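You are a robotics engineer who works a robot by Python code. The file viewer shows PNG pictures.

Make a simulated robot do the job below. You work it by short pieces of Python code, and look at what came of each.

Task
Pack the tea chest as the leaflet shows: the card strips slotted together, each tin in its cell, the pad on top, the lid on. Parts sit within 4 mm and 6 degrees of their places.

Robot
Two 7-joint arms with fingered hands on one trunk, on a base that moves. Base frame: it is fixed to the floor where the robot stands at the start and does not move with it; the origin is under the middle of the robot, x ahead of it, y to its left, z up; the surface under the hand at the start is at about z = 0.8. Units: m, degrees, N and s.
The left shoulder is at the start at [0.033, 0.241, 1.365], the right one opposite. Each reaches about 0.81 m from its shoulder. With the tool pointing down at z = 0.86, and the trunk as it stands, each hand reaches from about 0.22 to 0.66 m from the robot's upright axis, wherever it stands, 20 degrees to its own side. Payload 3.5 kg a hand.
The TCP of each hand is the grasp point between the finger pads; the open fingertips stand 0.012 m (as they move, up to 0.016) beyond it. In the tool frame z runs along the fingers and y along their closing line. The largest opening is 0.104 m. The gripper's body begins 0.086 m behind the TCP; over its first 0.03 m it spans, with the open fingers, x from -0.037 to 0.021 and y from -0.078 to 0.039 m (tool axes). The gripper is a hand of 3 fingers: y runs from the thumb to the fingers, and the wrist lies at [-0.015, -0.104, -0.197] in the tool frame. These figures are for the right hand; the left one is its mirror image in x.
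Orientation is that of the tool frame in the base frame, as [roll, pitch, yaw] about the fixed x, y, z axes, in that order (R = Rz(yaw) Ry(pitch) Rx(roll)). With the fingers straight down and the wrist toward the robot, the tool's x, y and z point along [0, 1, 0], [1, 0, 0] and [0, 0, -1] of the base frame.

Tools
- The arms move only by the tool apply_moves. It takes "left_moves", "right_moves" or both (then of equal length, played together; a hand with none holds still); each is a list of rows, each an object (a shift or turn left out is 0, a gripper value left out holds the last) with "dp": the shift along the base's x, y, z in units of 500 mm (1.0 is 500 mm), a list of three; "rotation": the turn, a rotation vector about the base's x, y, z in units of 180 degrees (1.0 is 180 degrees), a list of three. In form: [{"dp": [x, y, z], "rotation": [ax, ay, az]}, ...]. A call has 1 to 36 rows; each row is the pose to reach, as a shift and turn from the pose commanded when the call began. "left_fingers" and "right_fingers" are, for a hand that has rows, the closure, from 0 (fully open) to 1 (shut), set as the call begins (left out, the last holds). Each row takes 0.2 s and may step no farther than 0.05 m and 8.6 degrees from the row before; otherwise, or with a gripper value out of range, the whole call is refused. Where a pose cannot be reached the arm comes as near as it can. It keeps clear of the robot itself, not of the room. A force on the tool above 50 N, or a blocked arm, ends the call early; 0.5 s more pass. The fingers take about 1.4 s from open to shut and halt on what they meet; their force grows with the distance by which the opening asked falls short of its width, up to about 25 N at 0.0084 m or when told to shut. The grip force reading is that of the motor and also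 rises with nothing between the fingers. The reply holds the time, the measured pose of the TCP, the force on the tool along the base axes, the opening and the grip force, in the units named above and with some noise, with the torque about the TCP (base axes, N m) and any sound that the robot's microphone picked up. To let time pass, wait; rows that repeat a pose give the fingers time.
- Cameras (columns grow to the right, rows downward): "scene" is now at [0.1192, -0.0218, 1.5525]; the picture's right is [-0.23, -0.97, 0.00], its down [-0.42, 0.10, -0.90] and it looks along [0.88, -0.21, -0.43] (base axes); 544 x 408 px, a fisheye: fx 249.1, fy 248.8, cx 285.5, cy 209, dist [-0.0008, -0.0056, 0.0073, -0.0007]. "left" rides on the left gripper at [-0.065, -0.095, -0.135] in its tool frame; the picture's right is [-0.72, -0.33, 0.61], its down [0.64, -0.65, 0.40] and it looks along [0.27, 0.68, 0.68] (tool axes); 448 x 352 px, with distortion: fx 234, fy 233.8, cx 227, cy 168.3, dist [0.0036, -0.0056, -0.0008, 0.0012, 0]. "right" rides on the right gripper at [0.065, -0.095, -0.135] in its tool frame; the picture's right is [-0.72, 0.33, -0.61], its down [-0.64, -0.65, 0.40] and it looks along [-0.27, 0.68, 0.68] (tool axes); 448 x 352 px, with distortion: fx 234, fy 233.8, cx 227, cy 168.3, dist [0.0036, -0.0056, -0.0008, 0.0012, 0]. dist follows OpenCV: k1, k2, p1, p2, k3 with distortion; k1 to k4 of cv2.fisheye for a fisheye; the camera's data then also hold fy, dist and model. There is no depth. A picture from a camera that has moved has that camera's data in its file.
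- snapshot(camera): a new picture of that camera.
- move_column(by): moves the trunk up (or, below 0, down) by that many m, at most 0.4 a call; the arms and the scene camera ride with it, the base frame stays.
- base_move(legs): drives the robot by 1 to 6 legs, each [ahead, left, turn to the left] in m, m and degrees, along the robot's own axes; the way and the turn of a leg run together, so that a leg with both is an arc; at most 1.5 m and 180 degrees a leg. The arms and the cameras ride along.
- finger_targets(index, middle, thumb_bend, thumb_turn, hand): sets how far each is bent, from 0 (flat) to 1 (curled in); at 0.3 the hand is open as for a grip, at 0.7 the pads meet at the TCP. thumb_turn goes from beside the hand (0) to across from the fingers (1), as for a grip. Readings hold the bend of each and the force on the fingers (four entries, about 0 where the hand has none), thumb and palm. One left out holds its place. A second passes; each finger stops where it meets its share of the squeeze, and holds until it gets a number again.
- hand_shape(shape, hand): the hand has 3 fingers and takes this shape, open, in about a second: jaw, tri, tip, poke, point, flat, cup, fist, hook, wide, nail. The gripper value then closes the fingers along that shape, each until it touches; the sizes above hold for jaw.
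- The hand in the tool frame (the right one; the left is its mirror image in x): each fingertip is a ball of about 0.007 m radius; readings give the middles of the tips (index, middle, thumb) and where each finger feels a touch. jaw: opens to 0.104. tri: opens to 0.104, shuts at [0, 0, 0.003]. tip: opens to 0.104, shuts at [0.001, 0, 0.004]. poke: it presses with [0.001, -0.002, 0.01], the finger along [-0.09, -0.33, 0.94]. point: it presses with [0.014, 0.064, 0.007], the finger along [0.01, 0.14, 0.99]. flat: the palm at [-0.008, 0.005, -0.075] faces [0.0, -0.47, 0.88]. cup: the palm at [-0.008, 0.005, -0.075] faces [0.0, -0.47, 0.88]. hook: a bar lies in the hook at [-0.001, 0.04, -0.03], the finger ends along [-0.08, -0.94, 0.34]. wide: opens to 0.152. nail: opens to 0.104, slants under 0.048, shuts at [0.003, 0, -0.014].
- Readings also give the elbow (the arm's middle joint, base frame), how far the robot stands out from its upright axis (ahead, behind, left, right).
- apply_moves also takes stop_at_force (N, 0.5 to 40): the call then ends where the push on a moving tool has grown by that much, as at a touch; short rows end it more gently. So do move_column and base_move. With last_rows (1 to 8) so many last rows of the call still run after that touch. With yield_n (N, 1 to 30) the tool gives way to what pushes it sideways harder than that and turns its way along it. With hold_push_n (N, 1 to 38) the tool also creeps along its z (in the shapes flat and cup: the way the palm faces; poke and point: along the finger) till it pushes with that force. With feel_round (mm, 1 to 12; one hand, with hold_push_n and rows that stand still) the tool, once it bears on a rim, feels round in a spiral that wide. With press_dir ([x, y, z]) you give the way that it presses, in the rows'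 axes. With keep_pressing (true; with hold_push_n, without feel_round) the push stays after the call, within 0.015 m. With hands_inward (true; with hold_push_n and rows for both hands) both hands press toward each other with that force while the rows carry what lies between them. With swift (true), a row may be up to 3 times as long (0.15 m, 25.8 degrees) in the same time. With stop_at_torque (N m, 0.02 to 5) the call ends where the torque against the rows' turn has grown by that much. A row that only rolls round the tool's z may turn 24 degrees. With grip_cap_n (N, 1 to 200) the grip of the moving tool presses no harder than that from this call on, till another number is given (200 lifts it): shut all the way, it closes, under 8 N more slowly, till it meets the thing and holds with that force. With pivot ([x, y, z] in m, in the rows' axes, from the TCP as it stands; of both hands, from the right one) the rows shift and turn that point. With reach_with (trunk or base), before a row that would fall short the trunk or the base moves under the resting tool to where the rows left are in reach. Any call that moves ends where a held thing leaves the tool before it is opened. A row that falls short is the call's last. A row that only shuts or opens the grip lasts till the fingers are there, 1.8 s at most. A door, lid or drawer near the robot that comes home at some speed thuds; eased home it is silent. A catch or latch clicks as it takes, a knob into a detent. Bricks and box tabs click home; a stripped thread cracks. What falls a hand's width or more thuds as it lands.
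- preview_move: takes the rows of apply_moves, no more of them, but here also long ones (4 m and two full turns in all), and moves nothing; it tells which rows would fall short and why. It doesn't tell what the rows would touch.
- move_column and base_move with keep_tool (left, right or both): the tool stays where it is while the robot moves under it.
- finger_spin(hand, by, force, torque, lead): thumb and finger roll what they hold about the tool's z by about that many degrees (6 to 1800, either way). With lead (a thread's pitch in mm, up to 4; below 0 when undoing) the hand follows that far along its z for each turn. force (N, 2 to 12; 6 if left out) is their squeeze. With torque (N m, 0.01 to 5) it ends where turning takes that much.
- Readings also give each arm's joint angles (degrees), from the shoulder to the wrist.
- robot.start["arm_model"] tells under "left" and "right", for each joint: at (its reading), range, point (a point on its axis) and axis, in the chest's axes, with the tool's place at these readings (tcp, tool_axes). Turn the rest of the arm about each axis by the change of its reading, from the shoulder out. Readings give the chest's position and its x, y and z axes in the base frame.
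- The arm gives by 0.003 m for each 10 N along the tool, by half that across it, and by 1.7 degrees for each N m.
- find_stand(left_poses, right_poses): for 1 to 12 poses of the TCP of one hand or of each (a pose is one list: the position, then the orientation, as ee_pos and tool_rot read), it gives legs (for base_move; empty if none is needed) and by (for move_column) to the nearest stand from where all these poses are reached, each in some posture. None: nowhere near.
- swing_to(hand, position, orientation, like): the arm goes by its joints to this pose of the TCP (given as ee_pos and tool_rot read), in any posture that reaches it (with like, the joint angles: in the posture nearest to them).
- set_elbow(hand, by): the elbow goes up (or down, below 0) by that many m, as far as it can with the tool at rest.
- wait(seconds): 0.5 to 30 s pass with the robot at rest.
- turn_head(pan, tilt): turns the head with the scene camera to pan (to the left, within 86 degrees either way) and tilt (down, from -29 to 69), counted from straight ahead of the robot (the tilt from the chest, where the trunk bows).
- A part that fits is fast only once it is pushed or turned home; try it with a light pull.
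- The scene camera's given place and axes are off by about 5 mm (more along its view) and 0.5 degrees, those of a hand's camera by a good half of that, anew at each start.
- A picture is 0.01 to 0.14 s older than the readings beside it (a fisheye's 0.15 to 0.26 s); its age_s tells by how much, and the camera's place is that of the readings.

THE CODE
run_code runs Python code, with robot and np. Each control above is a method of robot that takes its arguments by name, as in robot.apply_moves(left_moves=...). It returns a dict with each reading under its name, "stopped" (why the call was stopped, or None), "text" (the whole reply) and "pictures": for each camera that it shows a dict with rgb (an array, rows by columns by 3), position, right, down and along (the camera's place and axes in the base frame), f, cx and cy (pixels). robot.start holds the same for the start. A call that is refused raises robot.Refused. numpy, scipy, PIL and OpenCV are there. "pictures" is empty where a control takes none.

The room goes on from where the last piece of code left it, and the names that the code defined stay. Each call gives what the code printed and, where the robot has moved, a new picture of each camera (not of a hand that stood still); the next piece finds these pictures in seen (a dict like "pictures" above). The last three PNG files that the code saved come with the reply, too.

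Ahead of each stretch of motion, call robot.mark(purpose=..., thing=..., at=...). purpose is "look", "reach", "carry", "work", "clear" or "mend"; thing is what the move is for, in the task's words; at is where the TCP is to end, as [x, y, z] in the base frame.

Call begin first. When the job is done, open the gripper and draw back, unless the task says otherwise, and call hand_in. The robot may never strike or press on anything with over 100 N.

Request:
begin()

```text
The code runs in /workdir/runs/start0.
time_s: 0.0
left_ee_pos: [0.4262, 0.148, 1.1264]
left_tool_rot: [180.0, 0.1, 90.0]
left_ft_force: [0.4, -0.4, 0.9]
left_torque: [0.0, 0.01, -0.02]
left_grip_width: 0.1037
left_finger_force: 0.1
left_shape: jaw
left_bend: [0.3, 0.3, 0.3, 0.97]
left_finger forces: [0.0, 0.0, 0.0, 0.0, 0.0, 0.1]
left_fingertips: [[-0.0063, 0.0579, 0.0033], [0.0109, 0.0586, 0.004], [-0.0007, -0.0588, 0.0024]]
left_joint angles: [26.1, 5.0, -20.2, 128.8, 0.1, -114.9, 20.8]
left_elbow: [0.1818, 0.257, 1.1001]
right_ee_pos: [0.4795, -0.3039, 1.1145]
right_tool_rot: [180.0, 0.1, 90.0]
right_ft_force: [0.4, 0.7, 0.7]
right_torque: [0.01, 0.01, 0.0]
right_grip_width: 0.1036
right_finger_force: 0.0
right_shape: jaw
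right_bend: [0.3, 0.3, 0.3, 0.97]
right_finger forces: [0.0, 0.0, 0.1, 0.1, 0.0, 0.0]
right_fingertips: [[0.0066, 0.0576, 0.0029], [-0.0113, 0.0584, 0.0038], [0.0001, -0.0585, 0.0015]]
right_joint angles: [30.2, 44.3, -18.1, 116.4, 37.5, -89.6, 30.6]
right_elbow: [0.1626, -0.4457, 1.1834]
trunk travel left (down, up): [-0.46, 0.295]
robot x, y, heading: [0.0025, -0.003, -0.2]
stands out: [0.555, 0.24, 0.319, 0.522]
chest position: [0.0128, 0.0002, 1.3661]
chest axes: [[0.9994, 0.0, -0.0354], [0.0, 1.0, 0.0], [0.0354, 0.0, 0.9994]]
head pan, tilt: [-13.3, 25.4]
at 0 s; pictures: scene, right, left
```

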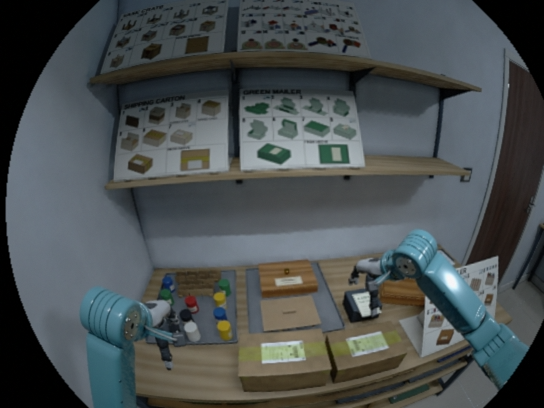

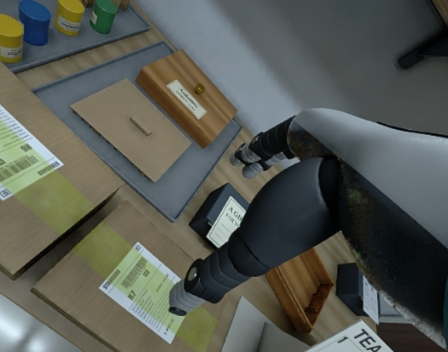

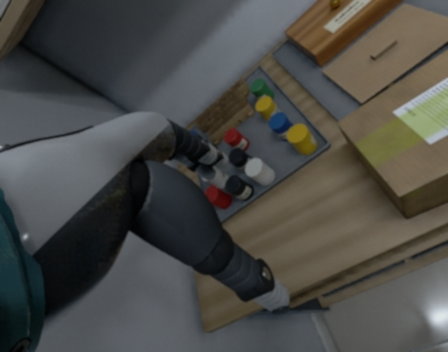

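```python
import cv2, numpy as np, os
from PIL import Image
print(os.getcwd())
print(robot.start.keys())
for k,v in robot.start['pictures'].items():
    print(k,{a:(b if a!='rgb' else b.shape) for a,b in v.items()})
def up(img,name,box=None,s=3):
    if box: img=img[box[1]:box[3],box[0]:box[2]]
    Image.fromarray(cv2.resize(img,None,fx=s,fy=s,interpolation=cv2.INTER_CUBIC)).save(name)
P0=robot.start['pictures']
up(P0['scene']['rgb'],'a.png',(100,220,544,408),4)
up(P0['right']['rgb'],'b.png',None,3)
up(P0['left']['rgb'],'c.png',None,3)
print(robot.start['arm_model'])
```

```text
/workdir/runs/start0
dict_keys(['stopped', 'text', 'time_s', 'left_ee_pos', 'left_tool_rot', 'left_ft_force', 'left_torque', 'left_grip_width', 'left_finger_force', 'left_shape', 'left_bend', 'left_finger forces', 'left_fingertips', 'left_joint angles', 'left_elbow', 'right_ee_pos', 'right_tool_rot', 'right_ft_force', 'right_torque', 'right_grip_width', 'right_finger_force', 'right_shape', 'right_bend', 'right_finger forces', 'right_fingertips', 'right_joint angles', 'right_elbow', 'trunk travel left (down, up)', 'robot x, y, heading', 'stands out', 'chest position', 'chest axes', 'head pan, tilt', 'pictures', 'arm_model'])
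scene {'position': array([ 0.1192, -0.0218,  1.5525]), 'right': array([-0.2292, -0.9734,  0.    ]), 'down': array([-0.4168,  0.0982, -0.9037]), 'along': array([ 0.8796, -0.2071, -0.4282]), 'f': 249.1, 'cx': 285.5, 'cy': 209.0, 'fy': 248.8, 'dist': array([-0.0008, -0.0056,  0.0073, -0.0007]), 'model': 'fisheye', 'age_s': 0.206, 'rgb': (408, 544, 3)}
right {'position': array([ 0.385 , -0.2373,  1.2483]), 'right': array([ 0.3264, -0.7187,  0.6139]), 'down': array([-0.6522, -0.6413, -0.4042]), 'along': array([ 0.6842, -0.2685, -0.678 ]), 'f': 234.0, 'cx': 227.0, 'cy': 168.3, 'fy': 233.8, 'dist': array([ 0.0036, -0.0056, -0.0008,  0.0012,  0.    ]), 'model': 'radial', 'age_s': 0.03, 'rgb': (352, 448, 3)}
left {'position': array([0.3337, 0.0833, 1.2587]), 'right': array([-0.3245, -0.7197, -0.6138]), 'down': array([-0.6537,  0.6397, -0.4044]), 'along': array([ 0.6837,  0.27  , -0.678 ]), 'f': 234.0, 'cx': 227.0, 'cy': 168.3, 'fy': 233.8, 'dist': array([ 0.0036, -0.0056, -0.0008,  0.0012,  0.    ]), 'model': 'radial', 'age_s': 0.038, 'rgb': (352, 448, 3)}
{'left': {'at': [26.11, 4.95, -20.16, 128.77, 0.12, -114.95, 20.79], 'range': [[-66.0, 170.0], [-23.0, 147.0], [-147.0, 147.0], [2.0, 144.0], [-164.0, 164.0], [-115.0, 115.0], [-172.0, 172.0]], 'point': [[0.02, 0.1735, 0.0], [0.02, 0.2405, 0.0], [0.0597, 0.2483, -0.0809], [0.1768, 0.2567, -0.2587], [0.2371, 0.2238, -0.195], [0.3114, 0.1629, -0.032], [0.3461, 0.1629, -0.0747]], 'axis': [[0.0, -1.0, 0.0], [0.8979, 0.0, 0.4401], [-0.4385, -0.0864, 0.8946], [-0.2737, -0.9352, -0.2245], [-0.3929, 0.3217, -0.8615], [-0.2756, -0.9349, -0.2235], [-0.6297, 0.0, 0.7768]], 'slides': [False, False, False, False, False, False, False], 'tcp': [0.4228, 0.1478, -0.2254], 'tool_axes': [[0.0, 1.0, 0.0], [0.9994, 0.0, 0.0354], [0.0354, 0.0, -0.9994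]]}, 'right': {'at': [30.22, 44.27, -18.06, 116.42, 37.47, -89.59, 30.58], 'range': [[-66.0, 170.0], [-23.0, 147.0], [-147.0, 147.0], [2.0, 144.0], [-164.0, 164.0], [-115.0, 115.0], [-172.0, 172.0]], 'point': [[0.02, -0.1735, 0.0], [0.02, -0.2405, 0.0], [0.0526, -0.3037, -0.056], [0.1554, -0.4447, -0.1782], [0.2365, -0.4144, -0.1426], [0.3639, -0.318, -0.0411], [0.3986, -0.318, -0.0838]], 'axis': [[0.0, -1.0, 0.0], [-0.8641, 0.0, -0.5033], [0.3604, -0.6981, -0.6187], [-0.0662, -0.6808, 0.7295], [0.6729, 0.5094, 0.5364], [0.3957, -0.8605, 0.3209], [0.6298, 0.0, -0.7767]], 'slides': [False, False, False, False, False, False, False], 'tcp': [0.4753, -0.3029, -0.2345], 'tool_axes': [[-0.0006, 1.0, -0.0005], [0.9994, 0.0006, 0.0355], [0.0355, -0.0005, -0.9994]]}}
at 0 s; pictures: a.png, b.png, c.png
```

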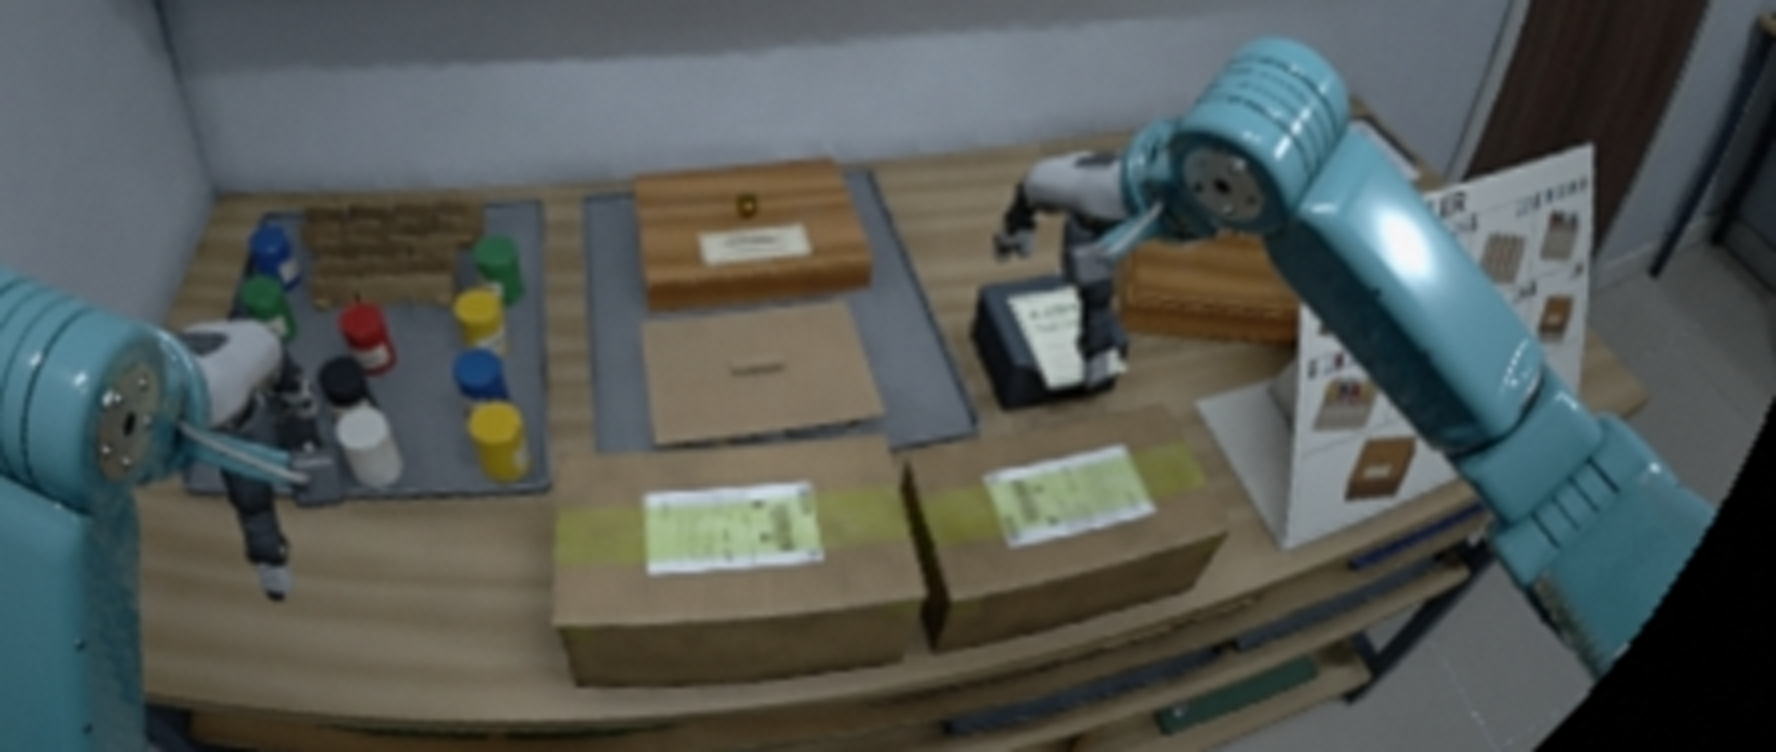

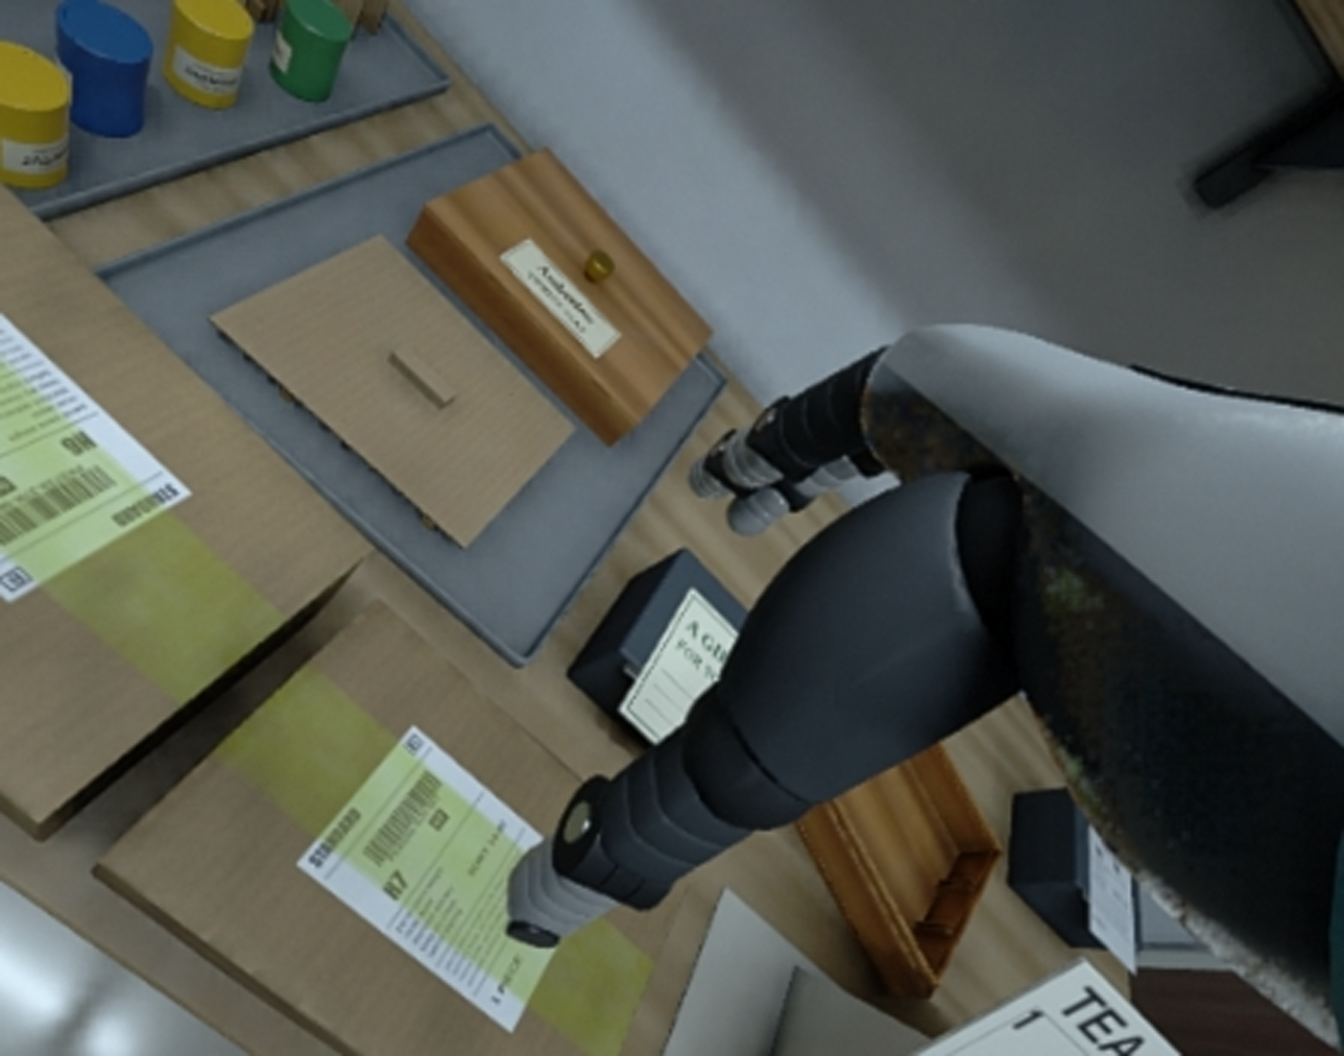

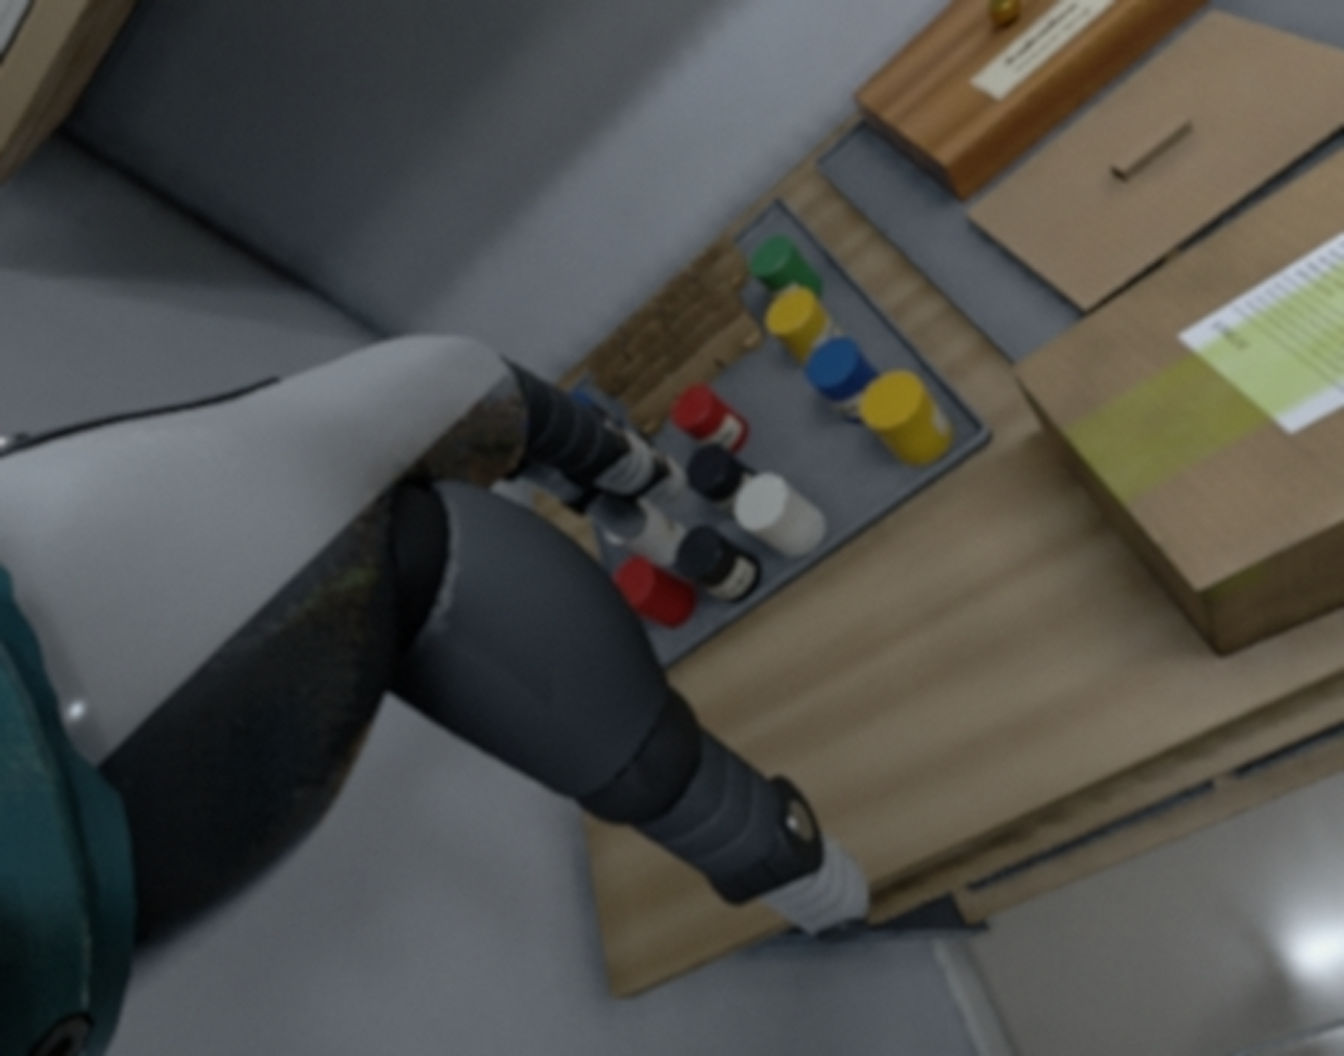

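```python
from scipy.spatial.transform import Rotation as Rot
import time
def camR(c): return np.stack([c['right'],c['down'],c['along']],1)  # cam->base
def K(c): return np.array([[c['f'],0,c['cx']],[0,c['fy'],c['cy']],[0,0,1.]])
def ray(c,uv):
    uv=np.array(uv,float).reshape(-1,1,2)
    if c['model']=='fisheye':
        x=(uv[:,0,0]-c['cx'])/c['f']; y=(uv[:,0,1]-c['cy'])/c['fy']
        td=np.hypot(x,y); t=td.copy(); k=c['dist']
        for i in range(20):
            t=td/(1+k[0]*t**2+k[1]*t**4+k[2]*t**6+k[3]*t**8)
        s=np.sin(t)/np.maximum(td,1e-9)
        d=np.stack([x*s,y*s,np.cos(t)],1)
    else:
        n=cv2.undistortPoints(uv,K(c),np.array(c['dist'])).reshape(-1,2)
        d=np.c_[n,np.ones(len(n))]
    d=d@camR(c).T
    return d/np.linalg.norm(d,axis=1,keepdims=True)
def proj(c,P):
    P=np.array(P,float).reshape(-1,3)
    q=(P-c['position'])@camR(c)
    if c['model']=='fisheye':
        r=np.hypot(q[:,0],q[:,1]); t=np.arctan2(r,q[:,2]); k=c['dist']
        td=t*(1+k[0]*t**2+k[1]*t**4+k[2]*t**6+k[3]*t**8)
        s=td/np.maximum(r,1e-12)
        return np.stack([c['cx']+c['f']*q[:,0]*s,c['cy']+c['fy']*q[:,1]*s],1)
    z=np.where(q[:,2]>1e-3,q[:,2],np.nan)
    x=q[:,0]/z;y=q[:,1]/z;k1,k2,p1,p2,k3=c['dist'];r2=x*x+y*y
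    r2c=np.minimum(r2,3)
    g=1+k1*r2c+k2*r2c**2+k3*r2c**3
    xd=x*g+2*p1*x*y+p2*(r2+2*x*x); yd=y*g+p1*(r2+2*y*y)+2*p2*x*y
    return np.stack([c['cx']+c['f']*xd,c['cy']+c['fy']*yd],1)
def onz(c,uv,z):
    d=ray(c,uv); t=(z-c['position'][2])/d[:,2]
    return c['position']+d*t[:,None]
def tri(obs):
    A=np.zeros((3,3));b=np.zeros(3)
    for c,uv in obs:
        d=ray(c,uv)[0];M=np.eye(3)-np.outer(d,d);A+=M;b+=M@c['position']
    p=np.linalg.solve(A,b)
    return p,[np.round(proj(c,p)[0]-uv,1) for c,uv in obs]
def snap(cam,n=6):
    ims=[];c=None
    for i in range(n):
        r=robot.snapshot(camera=cam); c=r['pictures'][cam]; ims.append(c['rgb'].astype(np.float32))
    c=dict(c); c['rgb']=np.clip(np.mean(ims,0),0,255).astype(np.uint8); c['flt']=np.mean(ims,0)
    return c
def ortho(c,x0,x1,y0,y1,z,res=0.001,grid=0.05,gain=1.0):
    xs=np.arange(x1,x0,-res); ys=np.arange(y1,y0,-res)
    X,Y=np.meshgrid(xs,ys,indexing='ij')
    uv=proj(c,np.stack([X.ravel(),Y.ravel(),np.full(X.size,z)],1))
    uv=np.nan_to_num(uv,nan=-10).astype(np.float32)
    im=cv2.remap(c['rgb'],uv[:,0].reshape(X.shape),uv[:,1].reshape(X.shape),cv2.INTER_CUBIC)
    im=np.clip(im.astype(float)*gain,0,255).astype(np.uint8)
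    if grid:
        for x in np.arange(np.ceil(x0/grid)*grid,x1,grid):
            r=int(round((x1-x)/res)); 
            cv2.putText(im,'%.3f'%x if grid<0.01 else '%.2f'%x,(2,r-2),0,0.4,(255,255,0),1)
            for y in np.arange(np.ceil(y0/grid)*grid,y1,grid):
                cc=int(round((y1-y)/res)); cv2.drawMarker(im,(cc,r),(0,255,255),cv2.MARKER_CROSS,6,1)
        for y in np.arange(np.ceil(y0/grid)*grid,y1,grid):
            cc=int(round((y1-y)/res)); cv2.putText(im,'%.2f'%y,(cc-14,12),0,0.4,(255,255,0),1)
    return im
def save(im,n): Image.fromarray(im).save(n)
np.set_printoptions(precision=4,suppress=True,linewidth=150)
S0=snap('scene',8); R0=snap('right',6); L0=snap('left',6)
r=robot.snapshot(camera='scene'); print(r['text'])
save(ortho(S0,0.2,1.0,-1.15,0.45,0.8,0.001,0.1,1.3),'a.png')
up(S0['rgb'],'b.png',(390,240,520,370),8)
```

```text
taken
at 0 s; pictures: a.png, b.png
```

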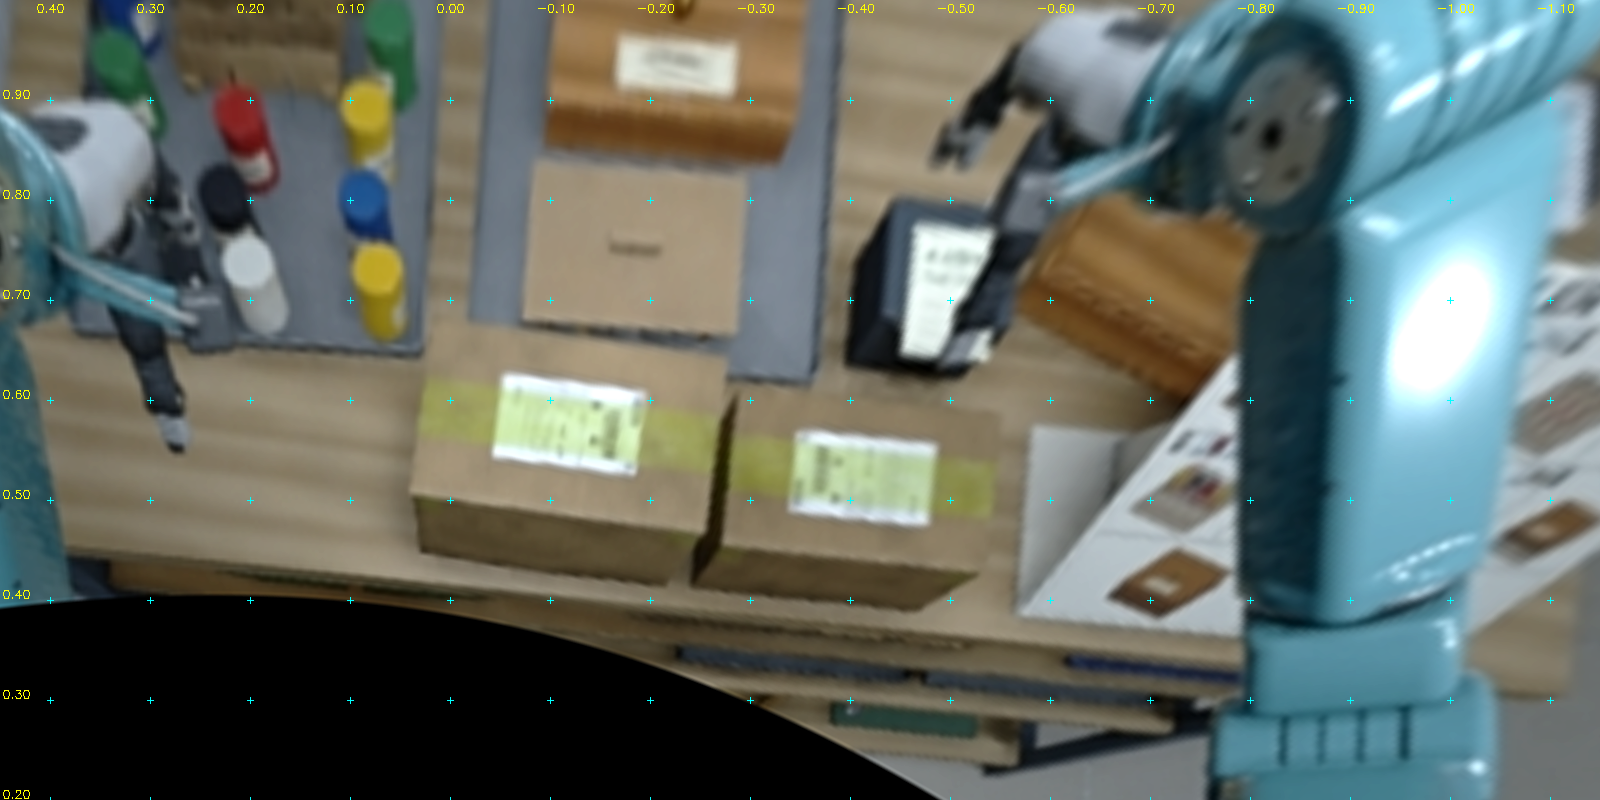

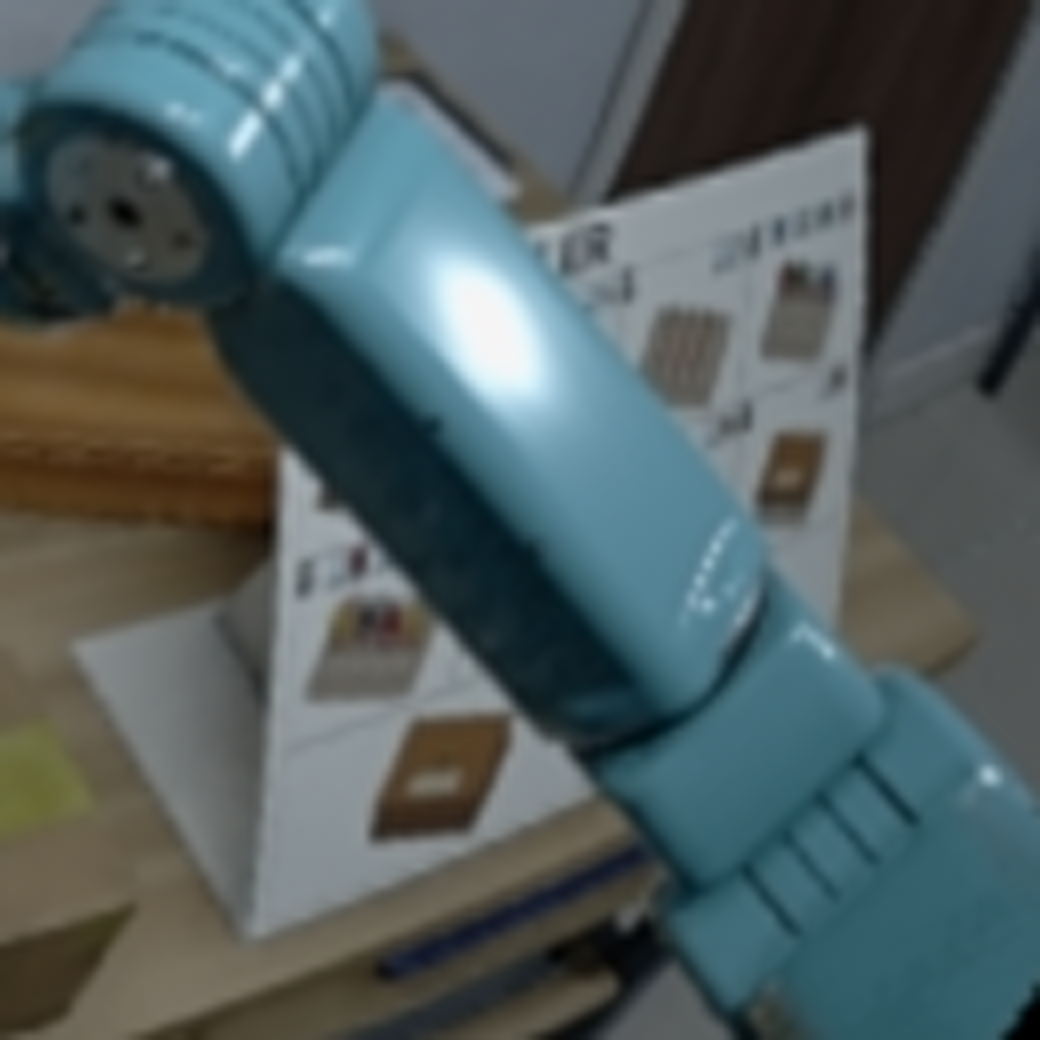

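```python
def sc(u,v): return np.array([u/4+100-0.375,v/4+220-0.375])
def h3(u,v): return np.array([u/3-1/3,v/3-1/3])
print('tray2 FR',tri([(S0,sc(977,433)),(R0,h3(522,665))]))
print('tray1 FR',tri([(S0,sc(550,490)),(L0,h3(990,437))]))
print('tray1 BR',tri([(S0,sc(543,200)),(L0,h3(779,200)),(R0,h3(450,85))]))
print('pad FL',tri([(S0,sc(657,445)),(L0,h3(1087,310)),(R0,h3(210,318))]))
print('pad FR',tri([(S0,sc(884,414)),(R0,h3(465,547))]))
print('pad BL',tri([(S0,sc(642,323)),(L0,h3(969,215)),(R0,h3(383,236))]))
print('pad BR',tri([(S0,sc(846,302)),(L0,h3(1215,10)),(R0,h3(574,428))]))
print('knob',tri([(S0,sc(747,204)),(L0,h3(1004,10)),(R0,h3(599,265))]))
print('box1 FL top',tri([(S0,sc(556,625)),(L0,h3(1200,589))]))
print('box1 FL bot',tri([(S0,sc(577,685)),(L0,h3(1222,654))]))
print('box2 FL top',tri([(S0,sc(945,597)),(R0,h3(95,868))]))
print('leaflet foot',tri([(S0,sc(1197,403)),(R0,h3(725,888))]))
save(ortho(S0,0.2,1.2,-1.25,0.55,0.8,0.0012,0.1,1.3),'a.png')
```

```text
tray2 FR (array([ 0.6086, -0.3566,  0.8106]), [array([0.4, 0.2]), array([-0. , -0.9])])
tray1 FR (array([0.6423, 0.0284, 0.7999]), [array([-0. ,  0.5]), array([-0.5, -0.8])])
tray1 BR (array([1.0404, 0.0016, 0.8142]), [array([-0.1,  0.6]), array([-0.8, -0.8]), array([0.1, 0.5])])
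pad FL (array([ 0.6598, -0.0706,  0.823 ]), [array([-0.2,  0.5]), array([-0.9, -1.3]), array([-0.3,  0.7])])
pad FR (array([ 0.6453, -0.2766,  0.8251]), [array([0.2, 0.3]), array([ 0.3, -0.7])])
pad BL (array([ 0.8152, -0.0832,  0.8204]), [array([0.2, 0.7]), array([-1.8, -1.5]), array([-0.6,  1. ])])
pad BR (array([ 0.7966, -0.2883,  0.8223]), [array([0.1, 0.5]), array([-1.3, -1.1]), array([-0.2,  0.5])])
knob (array([ 0.9219, -0.2153,  0.8673]), [array([0.1, 0.6]), array([-1.6, -1.4]), array([-0.4,  0.9])])
box1 FL top (array([0.4396, 0.0297, 0.9255]), [array([-0.5,  0.8]), array([-0.1, -2.1])])
box1 FL bot (array([0.4415, 0.0292, 0.8147]), [array([-0.3,  0.4]), array([ 0.1, -1.1])])
box2 FL top (array([ 0.4045, -0.2331,  0.9174]), [array([1.5, 0.5]), array([-0.7, -4.4])])
leaflet foot (array([ 0.5568, -0.5642,  0.8247]), [array([-0.2,  0.2]), array([0.5, 0.1])])
at 0 s; pictures: a.png
```

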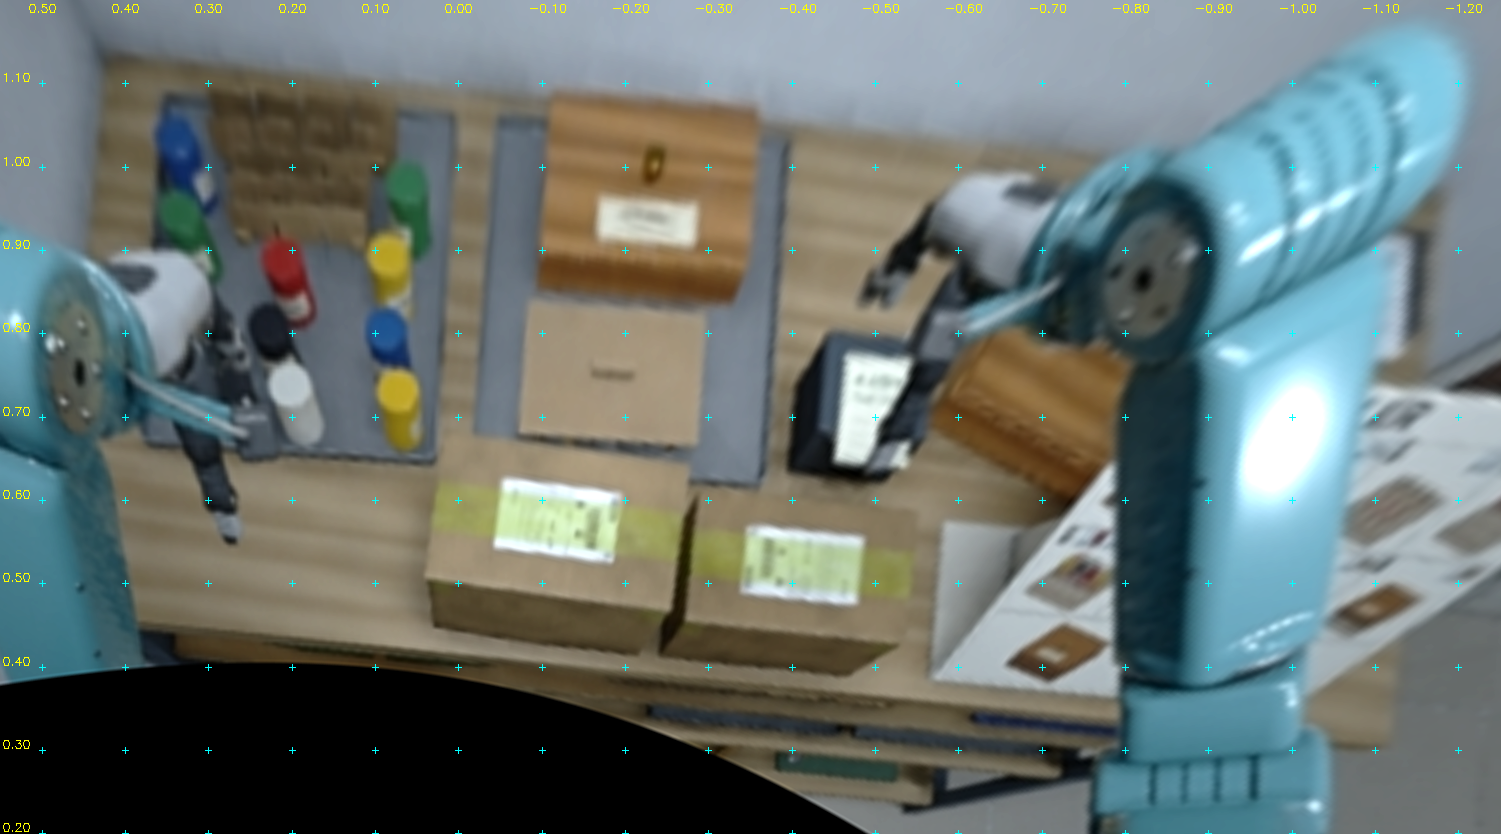

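```python
def onplane(c,uv,p0,n):
    d=ray(c,uv); n=np.array(n,float); t=((np.array(p0)-c['position'])@n)/(d@n)
    return c['position']+d*t[:,None]
a=np.radians(-4.5); ex=np.array([np.cos(a),np.sin(a),0]); ey=np.array([-np.sin(a),np.cos(a),0])
bl=onz(S0,[390+247/8,240+937/8],0.803)[0]; print('leaflet BL',bl)
print('foot',onz(S0,[390+72/8,240+645/8],0.803))
tl=onplane(R0,h3(1085,960),bl,[0,1,0])[0]; print('TL',tl)
tl=onplane(R0,h3(1085,960),bl,ey)[0]; print('TL',tl)
print('TR',onz(S0,[390+866/8,240+125/8],tl[2]))
# wall
w=onz(S0,sc(218,195),0.8)[0]; print('back-left corner',w)
print('shelf bracket foot',onplane(S0,[[240,181],[347,180]],w,ex))
for dpt in (0.15,0.2,0.25,0.3):
    print(dpt,onplane(S0,[[108,184],[470,170]],w-ex*dpt,ex))
print('left cam shelf', )
up(S0['rgb'],'a.png',(60,40,520,240),3)
print(robot.find_stand(left_poses=[[0.95,0.19,0.87,180,0,85.5]]))
print(robot.find_stand(right_poses=[[0.7,-0.72,0.87,180,0,60]]))
print(robot.find_stand(left_poses=[[0.95,0.19,0.87,180,0,85.5]],right_poses=[[0.7,-0.72,0.87,180,0,60]]))
```

```text
leaflet BL [ 0.3836 -0.5658  0.803 ]
foot [[ 0.569  -0.5814  0.803 ]]
TL [ 0.5194 -0.5658  1.0721]
TL [ 0.524  -0.5768  1.0662]
TR [[ 0.4908 -0.9947  1.0662]]
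back-left corner [1.1314 0.4256 0.8   ]
shelf bracket foot [[ 1.0932 -0.0597  1.2262]
 [ 1.0568 -0.5225  1.208 ]]
0.15 [[ 0.9835  0.4576  1.3097]
 [ 0.8582 -1.1342  1.3047]]
0.2 [[ 0.9311  0.4286  1.3244]
 [ 0.8134 -1.0667  1.3198]]
0.25 [[ 0.8786  0.3995  1.3391]
 [ 0.7685 -0.9992  1.3348]]
0.3 [[ 0.8262  0.3704  1.3539]
 [ 0.7237 -0.9317  1.3498]]
left cam shelf
{'stopped': None, 'text': 'legs: [[0.225, 0.075, 0.0], [0.0, 0.0, -30.0]]\nby: -0.2', 'legs': [[0.225, 0.075, 0.0], [0.0, 0.0, -30.0]], 'by': -0.2, 'pictures': {}}
{'stopped': None, 'text': 'legs: [[0.15, -0.15, 0.0]]\nby: -0.3', 'legs': [[0.15, -0.15, 0.0]], 'by': -0.3, 'pictures': {}}
{'stopped': None, 'text': 'legs: [[0.15, -0.15, 0.0], [0.0, 0.0, -15.0]]\nby: -0.3', 'legs': [[0.15, -0.15, 0.0], [0.0, 0.0, -15.0]], 'by': -0.3, 'pictures': {}}
at 0 s; pictures: scene, a.png
```

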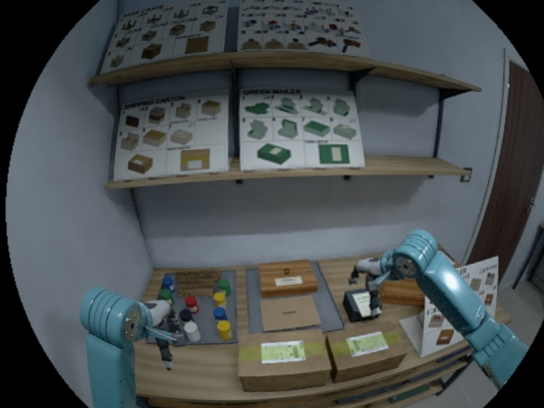

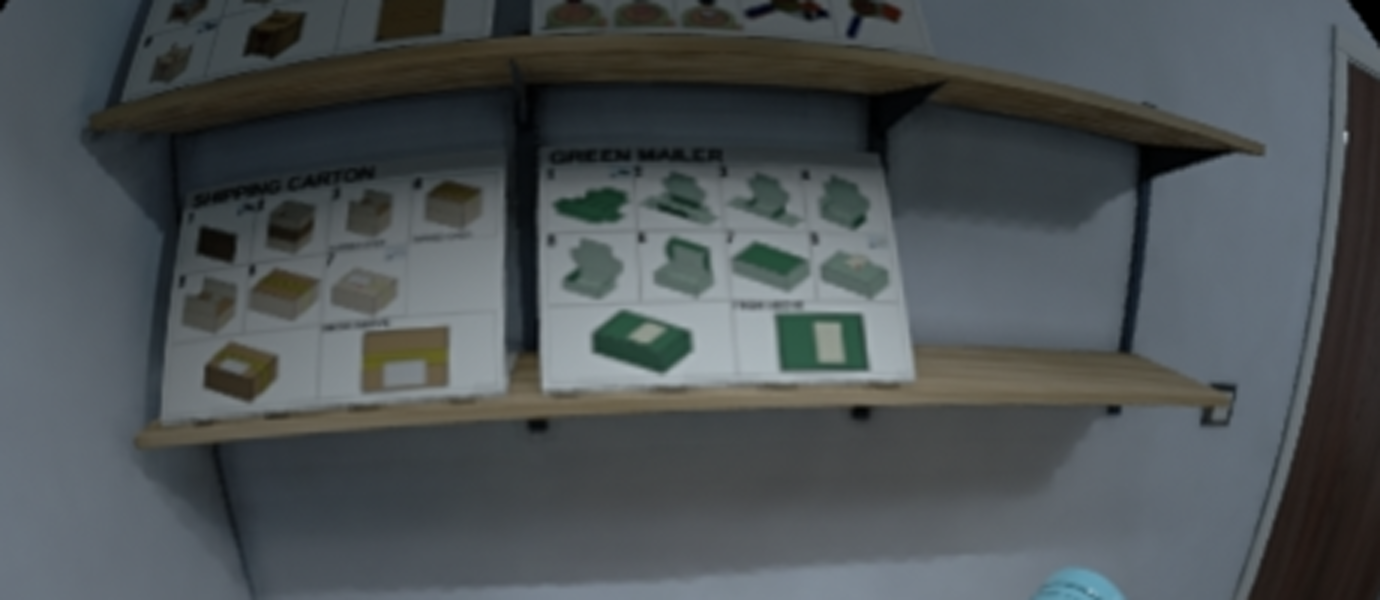

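```python
from scipy.spatial.transform import Slerp
ST={'r':robot.start}
def upd(r):
    if 'left_ee_pos' in r: ST['r']=r
    return r
def Rof(rpy): return Rot.from_euler('xyz',rpy,degrees=True)
def pose(h,r=None):
    r=r or ST['r']; return np.array(r[h+'_ee_pos'],float),Rof(r[h+'_tool_rot'])
def Rdown(head,tilt=0,roll=0):
    # fingers down; closing line (thumb->fingers) along heading 'head'; tilt>0 swings the fingers forward
    return Rot.from_euler('z',head,degrees=True)*Rot.from_euler('x',roll,degrees=True)*Rot.from_euler('y',-tilt,degrees=True)*Rof([180,0,90])
CAMT={}
for h in('left','right'):
    p,R=pose(h); c=P0[h]
    CAMT[h]=(R.inv().apply(c['position']-p),R.inv().as_matrix()@camR(c))
    print(h,CAMT[h])
def vcam(h,p,R):
    c=dict(P0[h]); t,M=CAMT[h]; M=R.as_matrix()@M
    c['position']=p+R.apply(t); c['right'],c['down'],c['along']=M.T; return c
def path_rows(p0,R0_,wps,vmax=0.04,wmax=7.0,ease=True,nmin=1,n=None,blend=0.0):
    # wps: list of (p,R); returns rows relative to (p0,R0_)
    ps=[np.array(p0,float)]+[np.array(w[0],float) for w in wps]; Rs=[R0_]+[w[1] for w in wps]
    L=[max(np.linalg.norm(ps[i+1]-ps[i])/vmax,np.degrees((Rs[i+1]*Rs[i].inv()).magnitude())/wmax,1e-6) for i in range(len(wps))]
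    s=np.r_[0,np.cumsum(L)]; T=s[-1]
    ss=np.linspace(0,T,400); P=np.stack([np.interp(ss,s,[p[k] for p in ps]) for k in range(3)],1)
    if blend>0:
        w=max(1,int(blend/T*400)); w=min(w,150); ker=np.hanning(2*w+3)[1:-1]; ker/=ker.sum()
        ext=np.r_[2*P[0]-P[w:0:-1],P,2*P[-1]-P[-2:-w-2:-1]]
        P=np.stack([np.convolve(ext[:,k],ker,'valid') for k in range(3)],1)
    sl=Slerp(s,Rot.concatenate(Rs))
    if n is None: n=max(nmin,int(np.ceil(T))+(2 if ease and T>1 else 0))
    v=np.ones(n)
    if ease and n>=4: v[0]=0.4;v[-1]=0.3;v[1]=0.8;v[-2]=0.65
    t=np.cumsum(v)/v.sum()*T
    rows=[]
    for ti in t:
        ti=min(ti,T); p=np.array([np.interp(ti,ss,P[:,k]) for k in range(3)]); R=sl(ti)
        rows.append({'dp':((p-p0)/0.5).tolist(),'rotation':((R*R0_.inv()).as_rotvec()/np.pi).tolist()})
    return rows
CMD={h:pose(h) for h in('left','right')}
def brief(r,h=None):
    for hh in ([h] if h else ['left','right']):
        print(hh,'p',r[hh+'_ee_pos'],'rot',r[hh+'_tool_rot'],'F',r[hh+'_ft_force'],'T',r[hh+'_torque'],'w',r[hh+'_grip_width'],'gf',r[hh+'_finger_force'],'elb',r[hh+'_elbow'],'q',r[hh+'_joint angles'])
    print('t',r['time_s'],'base',r['robot x, y, heading'],'chest',r['chest position'],'stopped',r['stopped'])
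ul=(tl-bl); Hl=np.linalg.norm(ul); ul/=Hl
def LF(a,b): return bl-ey*0.42*a+ul*Hl*b
def showleaf(p,R,name):
    c=vcam('right',p,R); im=cv2.resize(R0['rgb'],None,fx=2,fy=2)
    for a_ in np.linspace(0,1,5):
        q=proj(c,[LF(a_,0),LF(a_,1)])*2; cv2.line(im,tuple(q[0].astype(int)),tuple(q[1].astype(int)),(255,0,0),2)
    for b_ in (0,.3,.6,.9,1):
        q=proj(c,[LF(0,b_),LF(1,b_)])*2; cv2.line(im,tuple(q[0].astype(int)),tuple(q[1].astype(int)),(255,0,0),2)
    save(im,name)
Rl=Rdown(-32,8); Cc=np.array([0.215,-0.64,1.10]); pl=Cc-Rl.apply(CAMT['right'][0]); print(pl)
showleaf(pl,Rl,'a.png')
p,R=pose('right')
rows=path_rows(p,R,[(np.array([0.32,-0.45,1.08]),Rdown(-15,4)),(pl,Rl)],blend=2)
print(len(rows),robot.preview_move(right_moves=rows)['text'])
nl=np.cross(ul,ey); print(nl, [ (pl+Rl.apply(t)-bl)@nl for t in ([0,0.07,0.01],[0,-0.07,0.01])])
```

```text
left (array([-0.0649, -0.0925, -0.1322]), array([[-0.7186,  0.6404,  0.2712],
       [-0.3245, -0.6537,  0.6837],
       [ 0.6151,  0.4033,  0.6775]]))
right (array([ 0.0664, -0.0945, -0.1339]), array([[-0.7198, -0.6406, -0.2673],
       [ 0.3264, -0.6522,  0.6842],
       [-0.6126,  0.4053,  0.6785]]))
[ 0.275  -0.7557  0.9805]
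16 every row is in reach
right fingertips at the last pose, as now bent (base frame): [[0.327, -0.78, 0.985], [0.319, -0.795, 0.984], [0.226, -0.724, 0.97]]
[-0.8791  0.0692  0.4717] [np.float64(0.11070852706877671), np.float64(0.20995385486925455)]
at 0 s; pictures: scene, a.png
```

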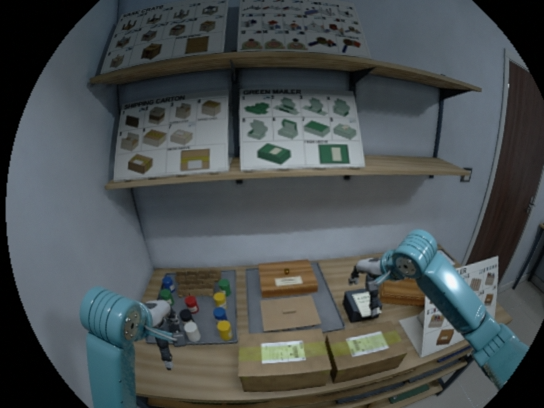

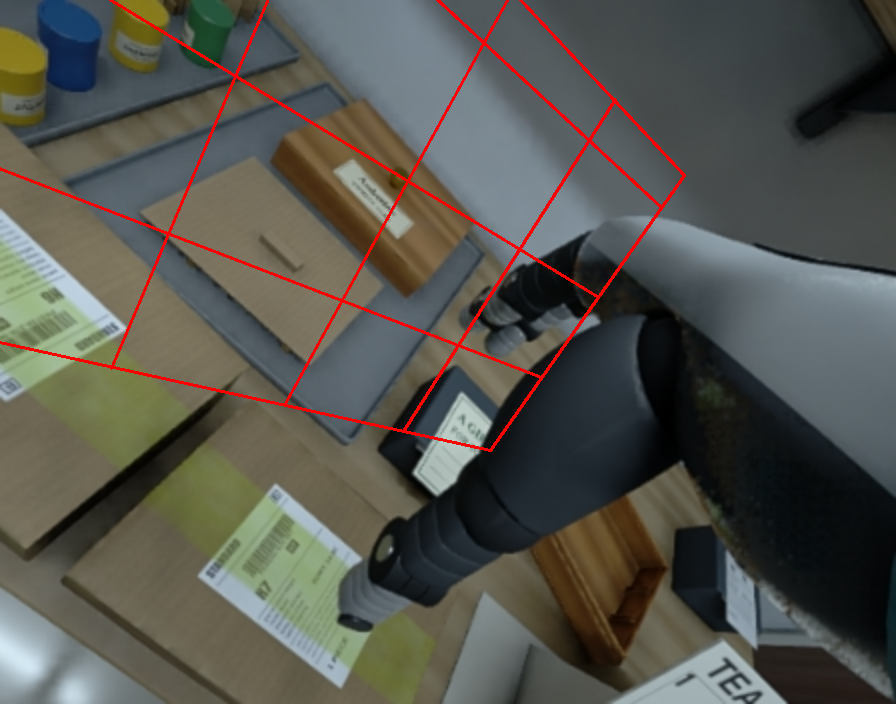

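```python
ims=[]
for (hd,tt,Cc) in [(-12,20,[0.20,-0.60,1.09]),(-20,22,[0.2,-0.66,1.09]),(-38,22,[0.25,-0.70,1.08]),(-25,25,[0.18,-0.64,1.08])]:
    Rl=Rdown(hd,tt); pl=np.array(Cc)-Rl.apply(CAMT['right'][0])
    showleaf(pl,Rl,'t.png'); ims.append(np.array(Image.open('t.png')))
    rows=path_rows(p,R,[(np.array([0.32,-0.45,1.08]),Rdown(-8,10)),(pl,Rl)],blend=2)
    print(pl,len(rows),robot.preview_move(right_moves=rows)['text'],[ round((pl+Rl.apply(t)-bl)@nl,3) for t in ([0,0.07,0.01],[0,-0.07,0.01])])
os.remove('t.png')
save(np.vstack([np.hstack(ims[:2]),np.hstack(ims[2:])]),'a.png')
```

```text
[ 0.3179 -0.6929  0.9965] 14 every row is in reach
right fingertips at the last pose, as now bent (base frame): [[0.373, -0.698, 1.013], [0.371, -0.714, 1.013], [0.264, -0.681, 0.974]] [np.float64(0.087), np.float64(0.179)]
[ 0.3068 -0.7695  1.0012] 16 every row is in reach
right fingertips at the last pose, as now bent (base frame): [[0.36, -0.782, 1.02], [0.356, -0.798, 1.019], [0.256, -0.75, 0.977]] [np.float64(0.097), np.float64(0.182)]
[ 0.3177 -0.8371  0.9912] 18 every row is in reach
right fingertips at the last pose, as now bent (base frame): [[0.365, -0.865, 1.01], [0.355, -0.879, 1.009], [0.275, -0.803, 0.967]] [np.float64(0.085), np.float64(0.156)]
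[ 0.2809 -0.7603  0.9986] 16 every row is in reach
right fingertips at the last pose, as now bent (base frame): [[0.332, -0.777, 1.02], [0.326, -0.793, 1.02], [0.233, -0.737, 0.972]] [np.float64(0.123), np.float64(0.2)]
at 0 s; pictures: scene, a.png
```

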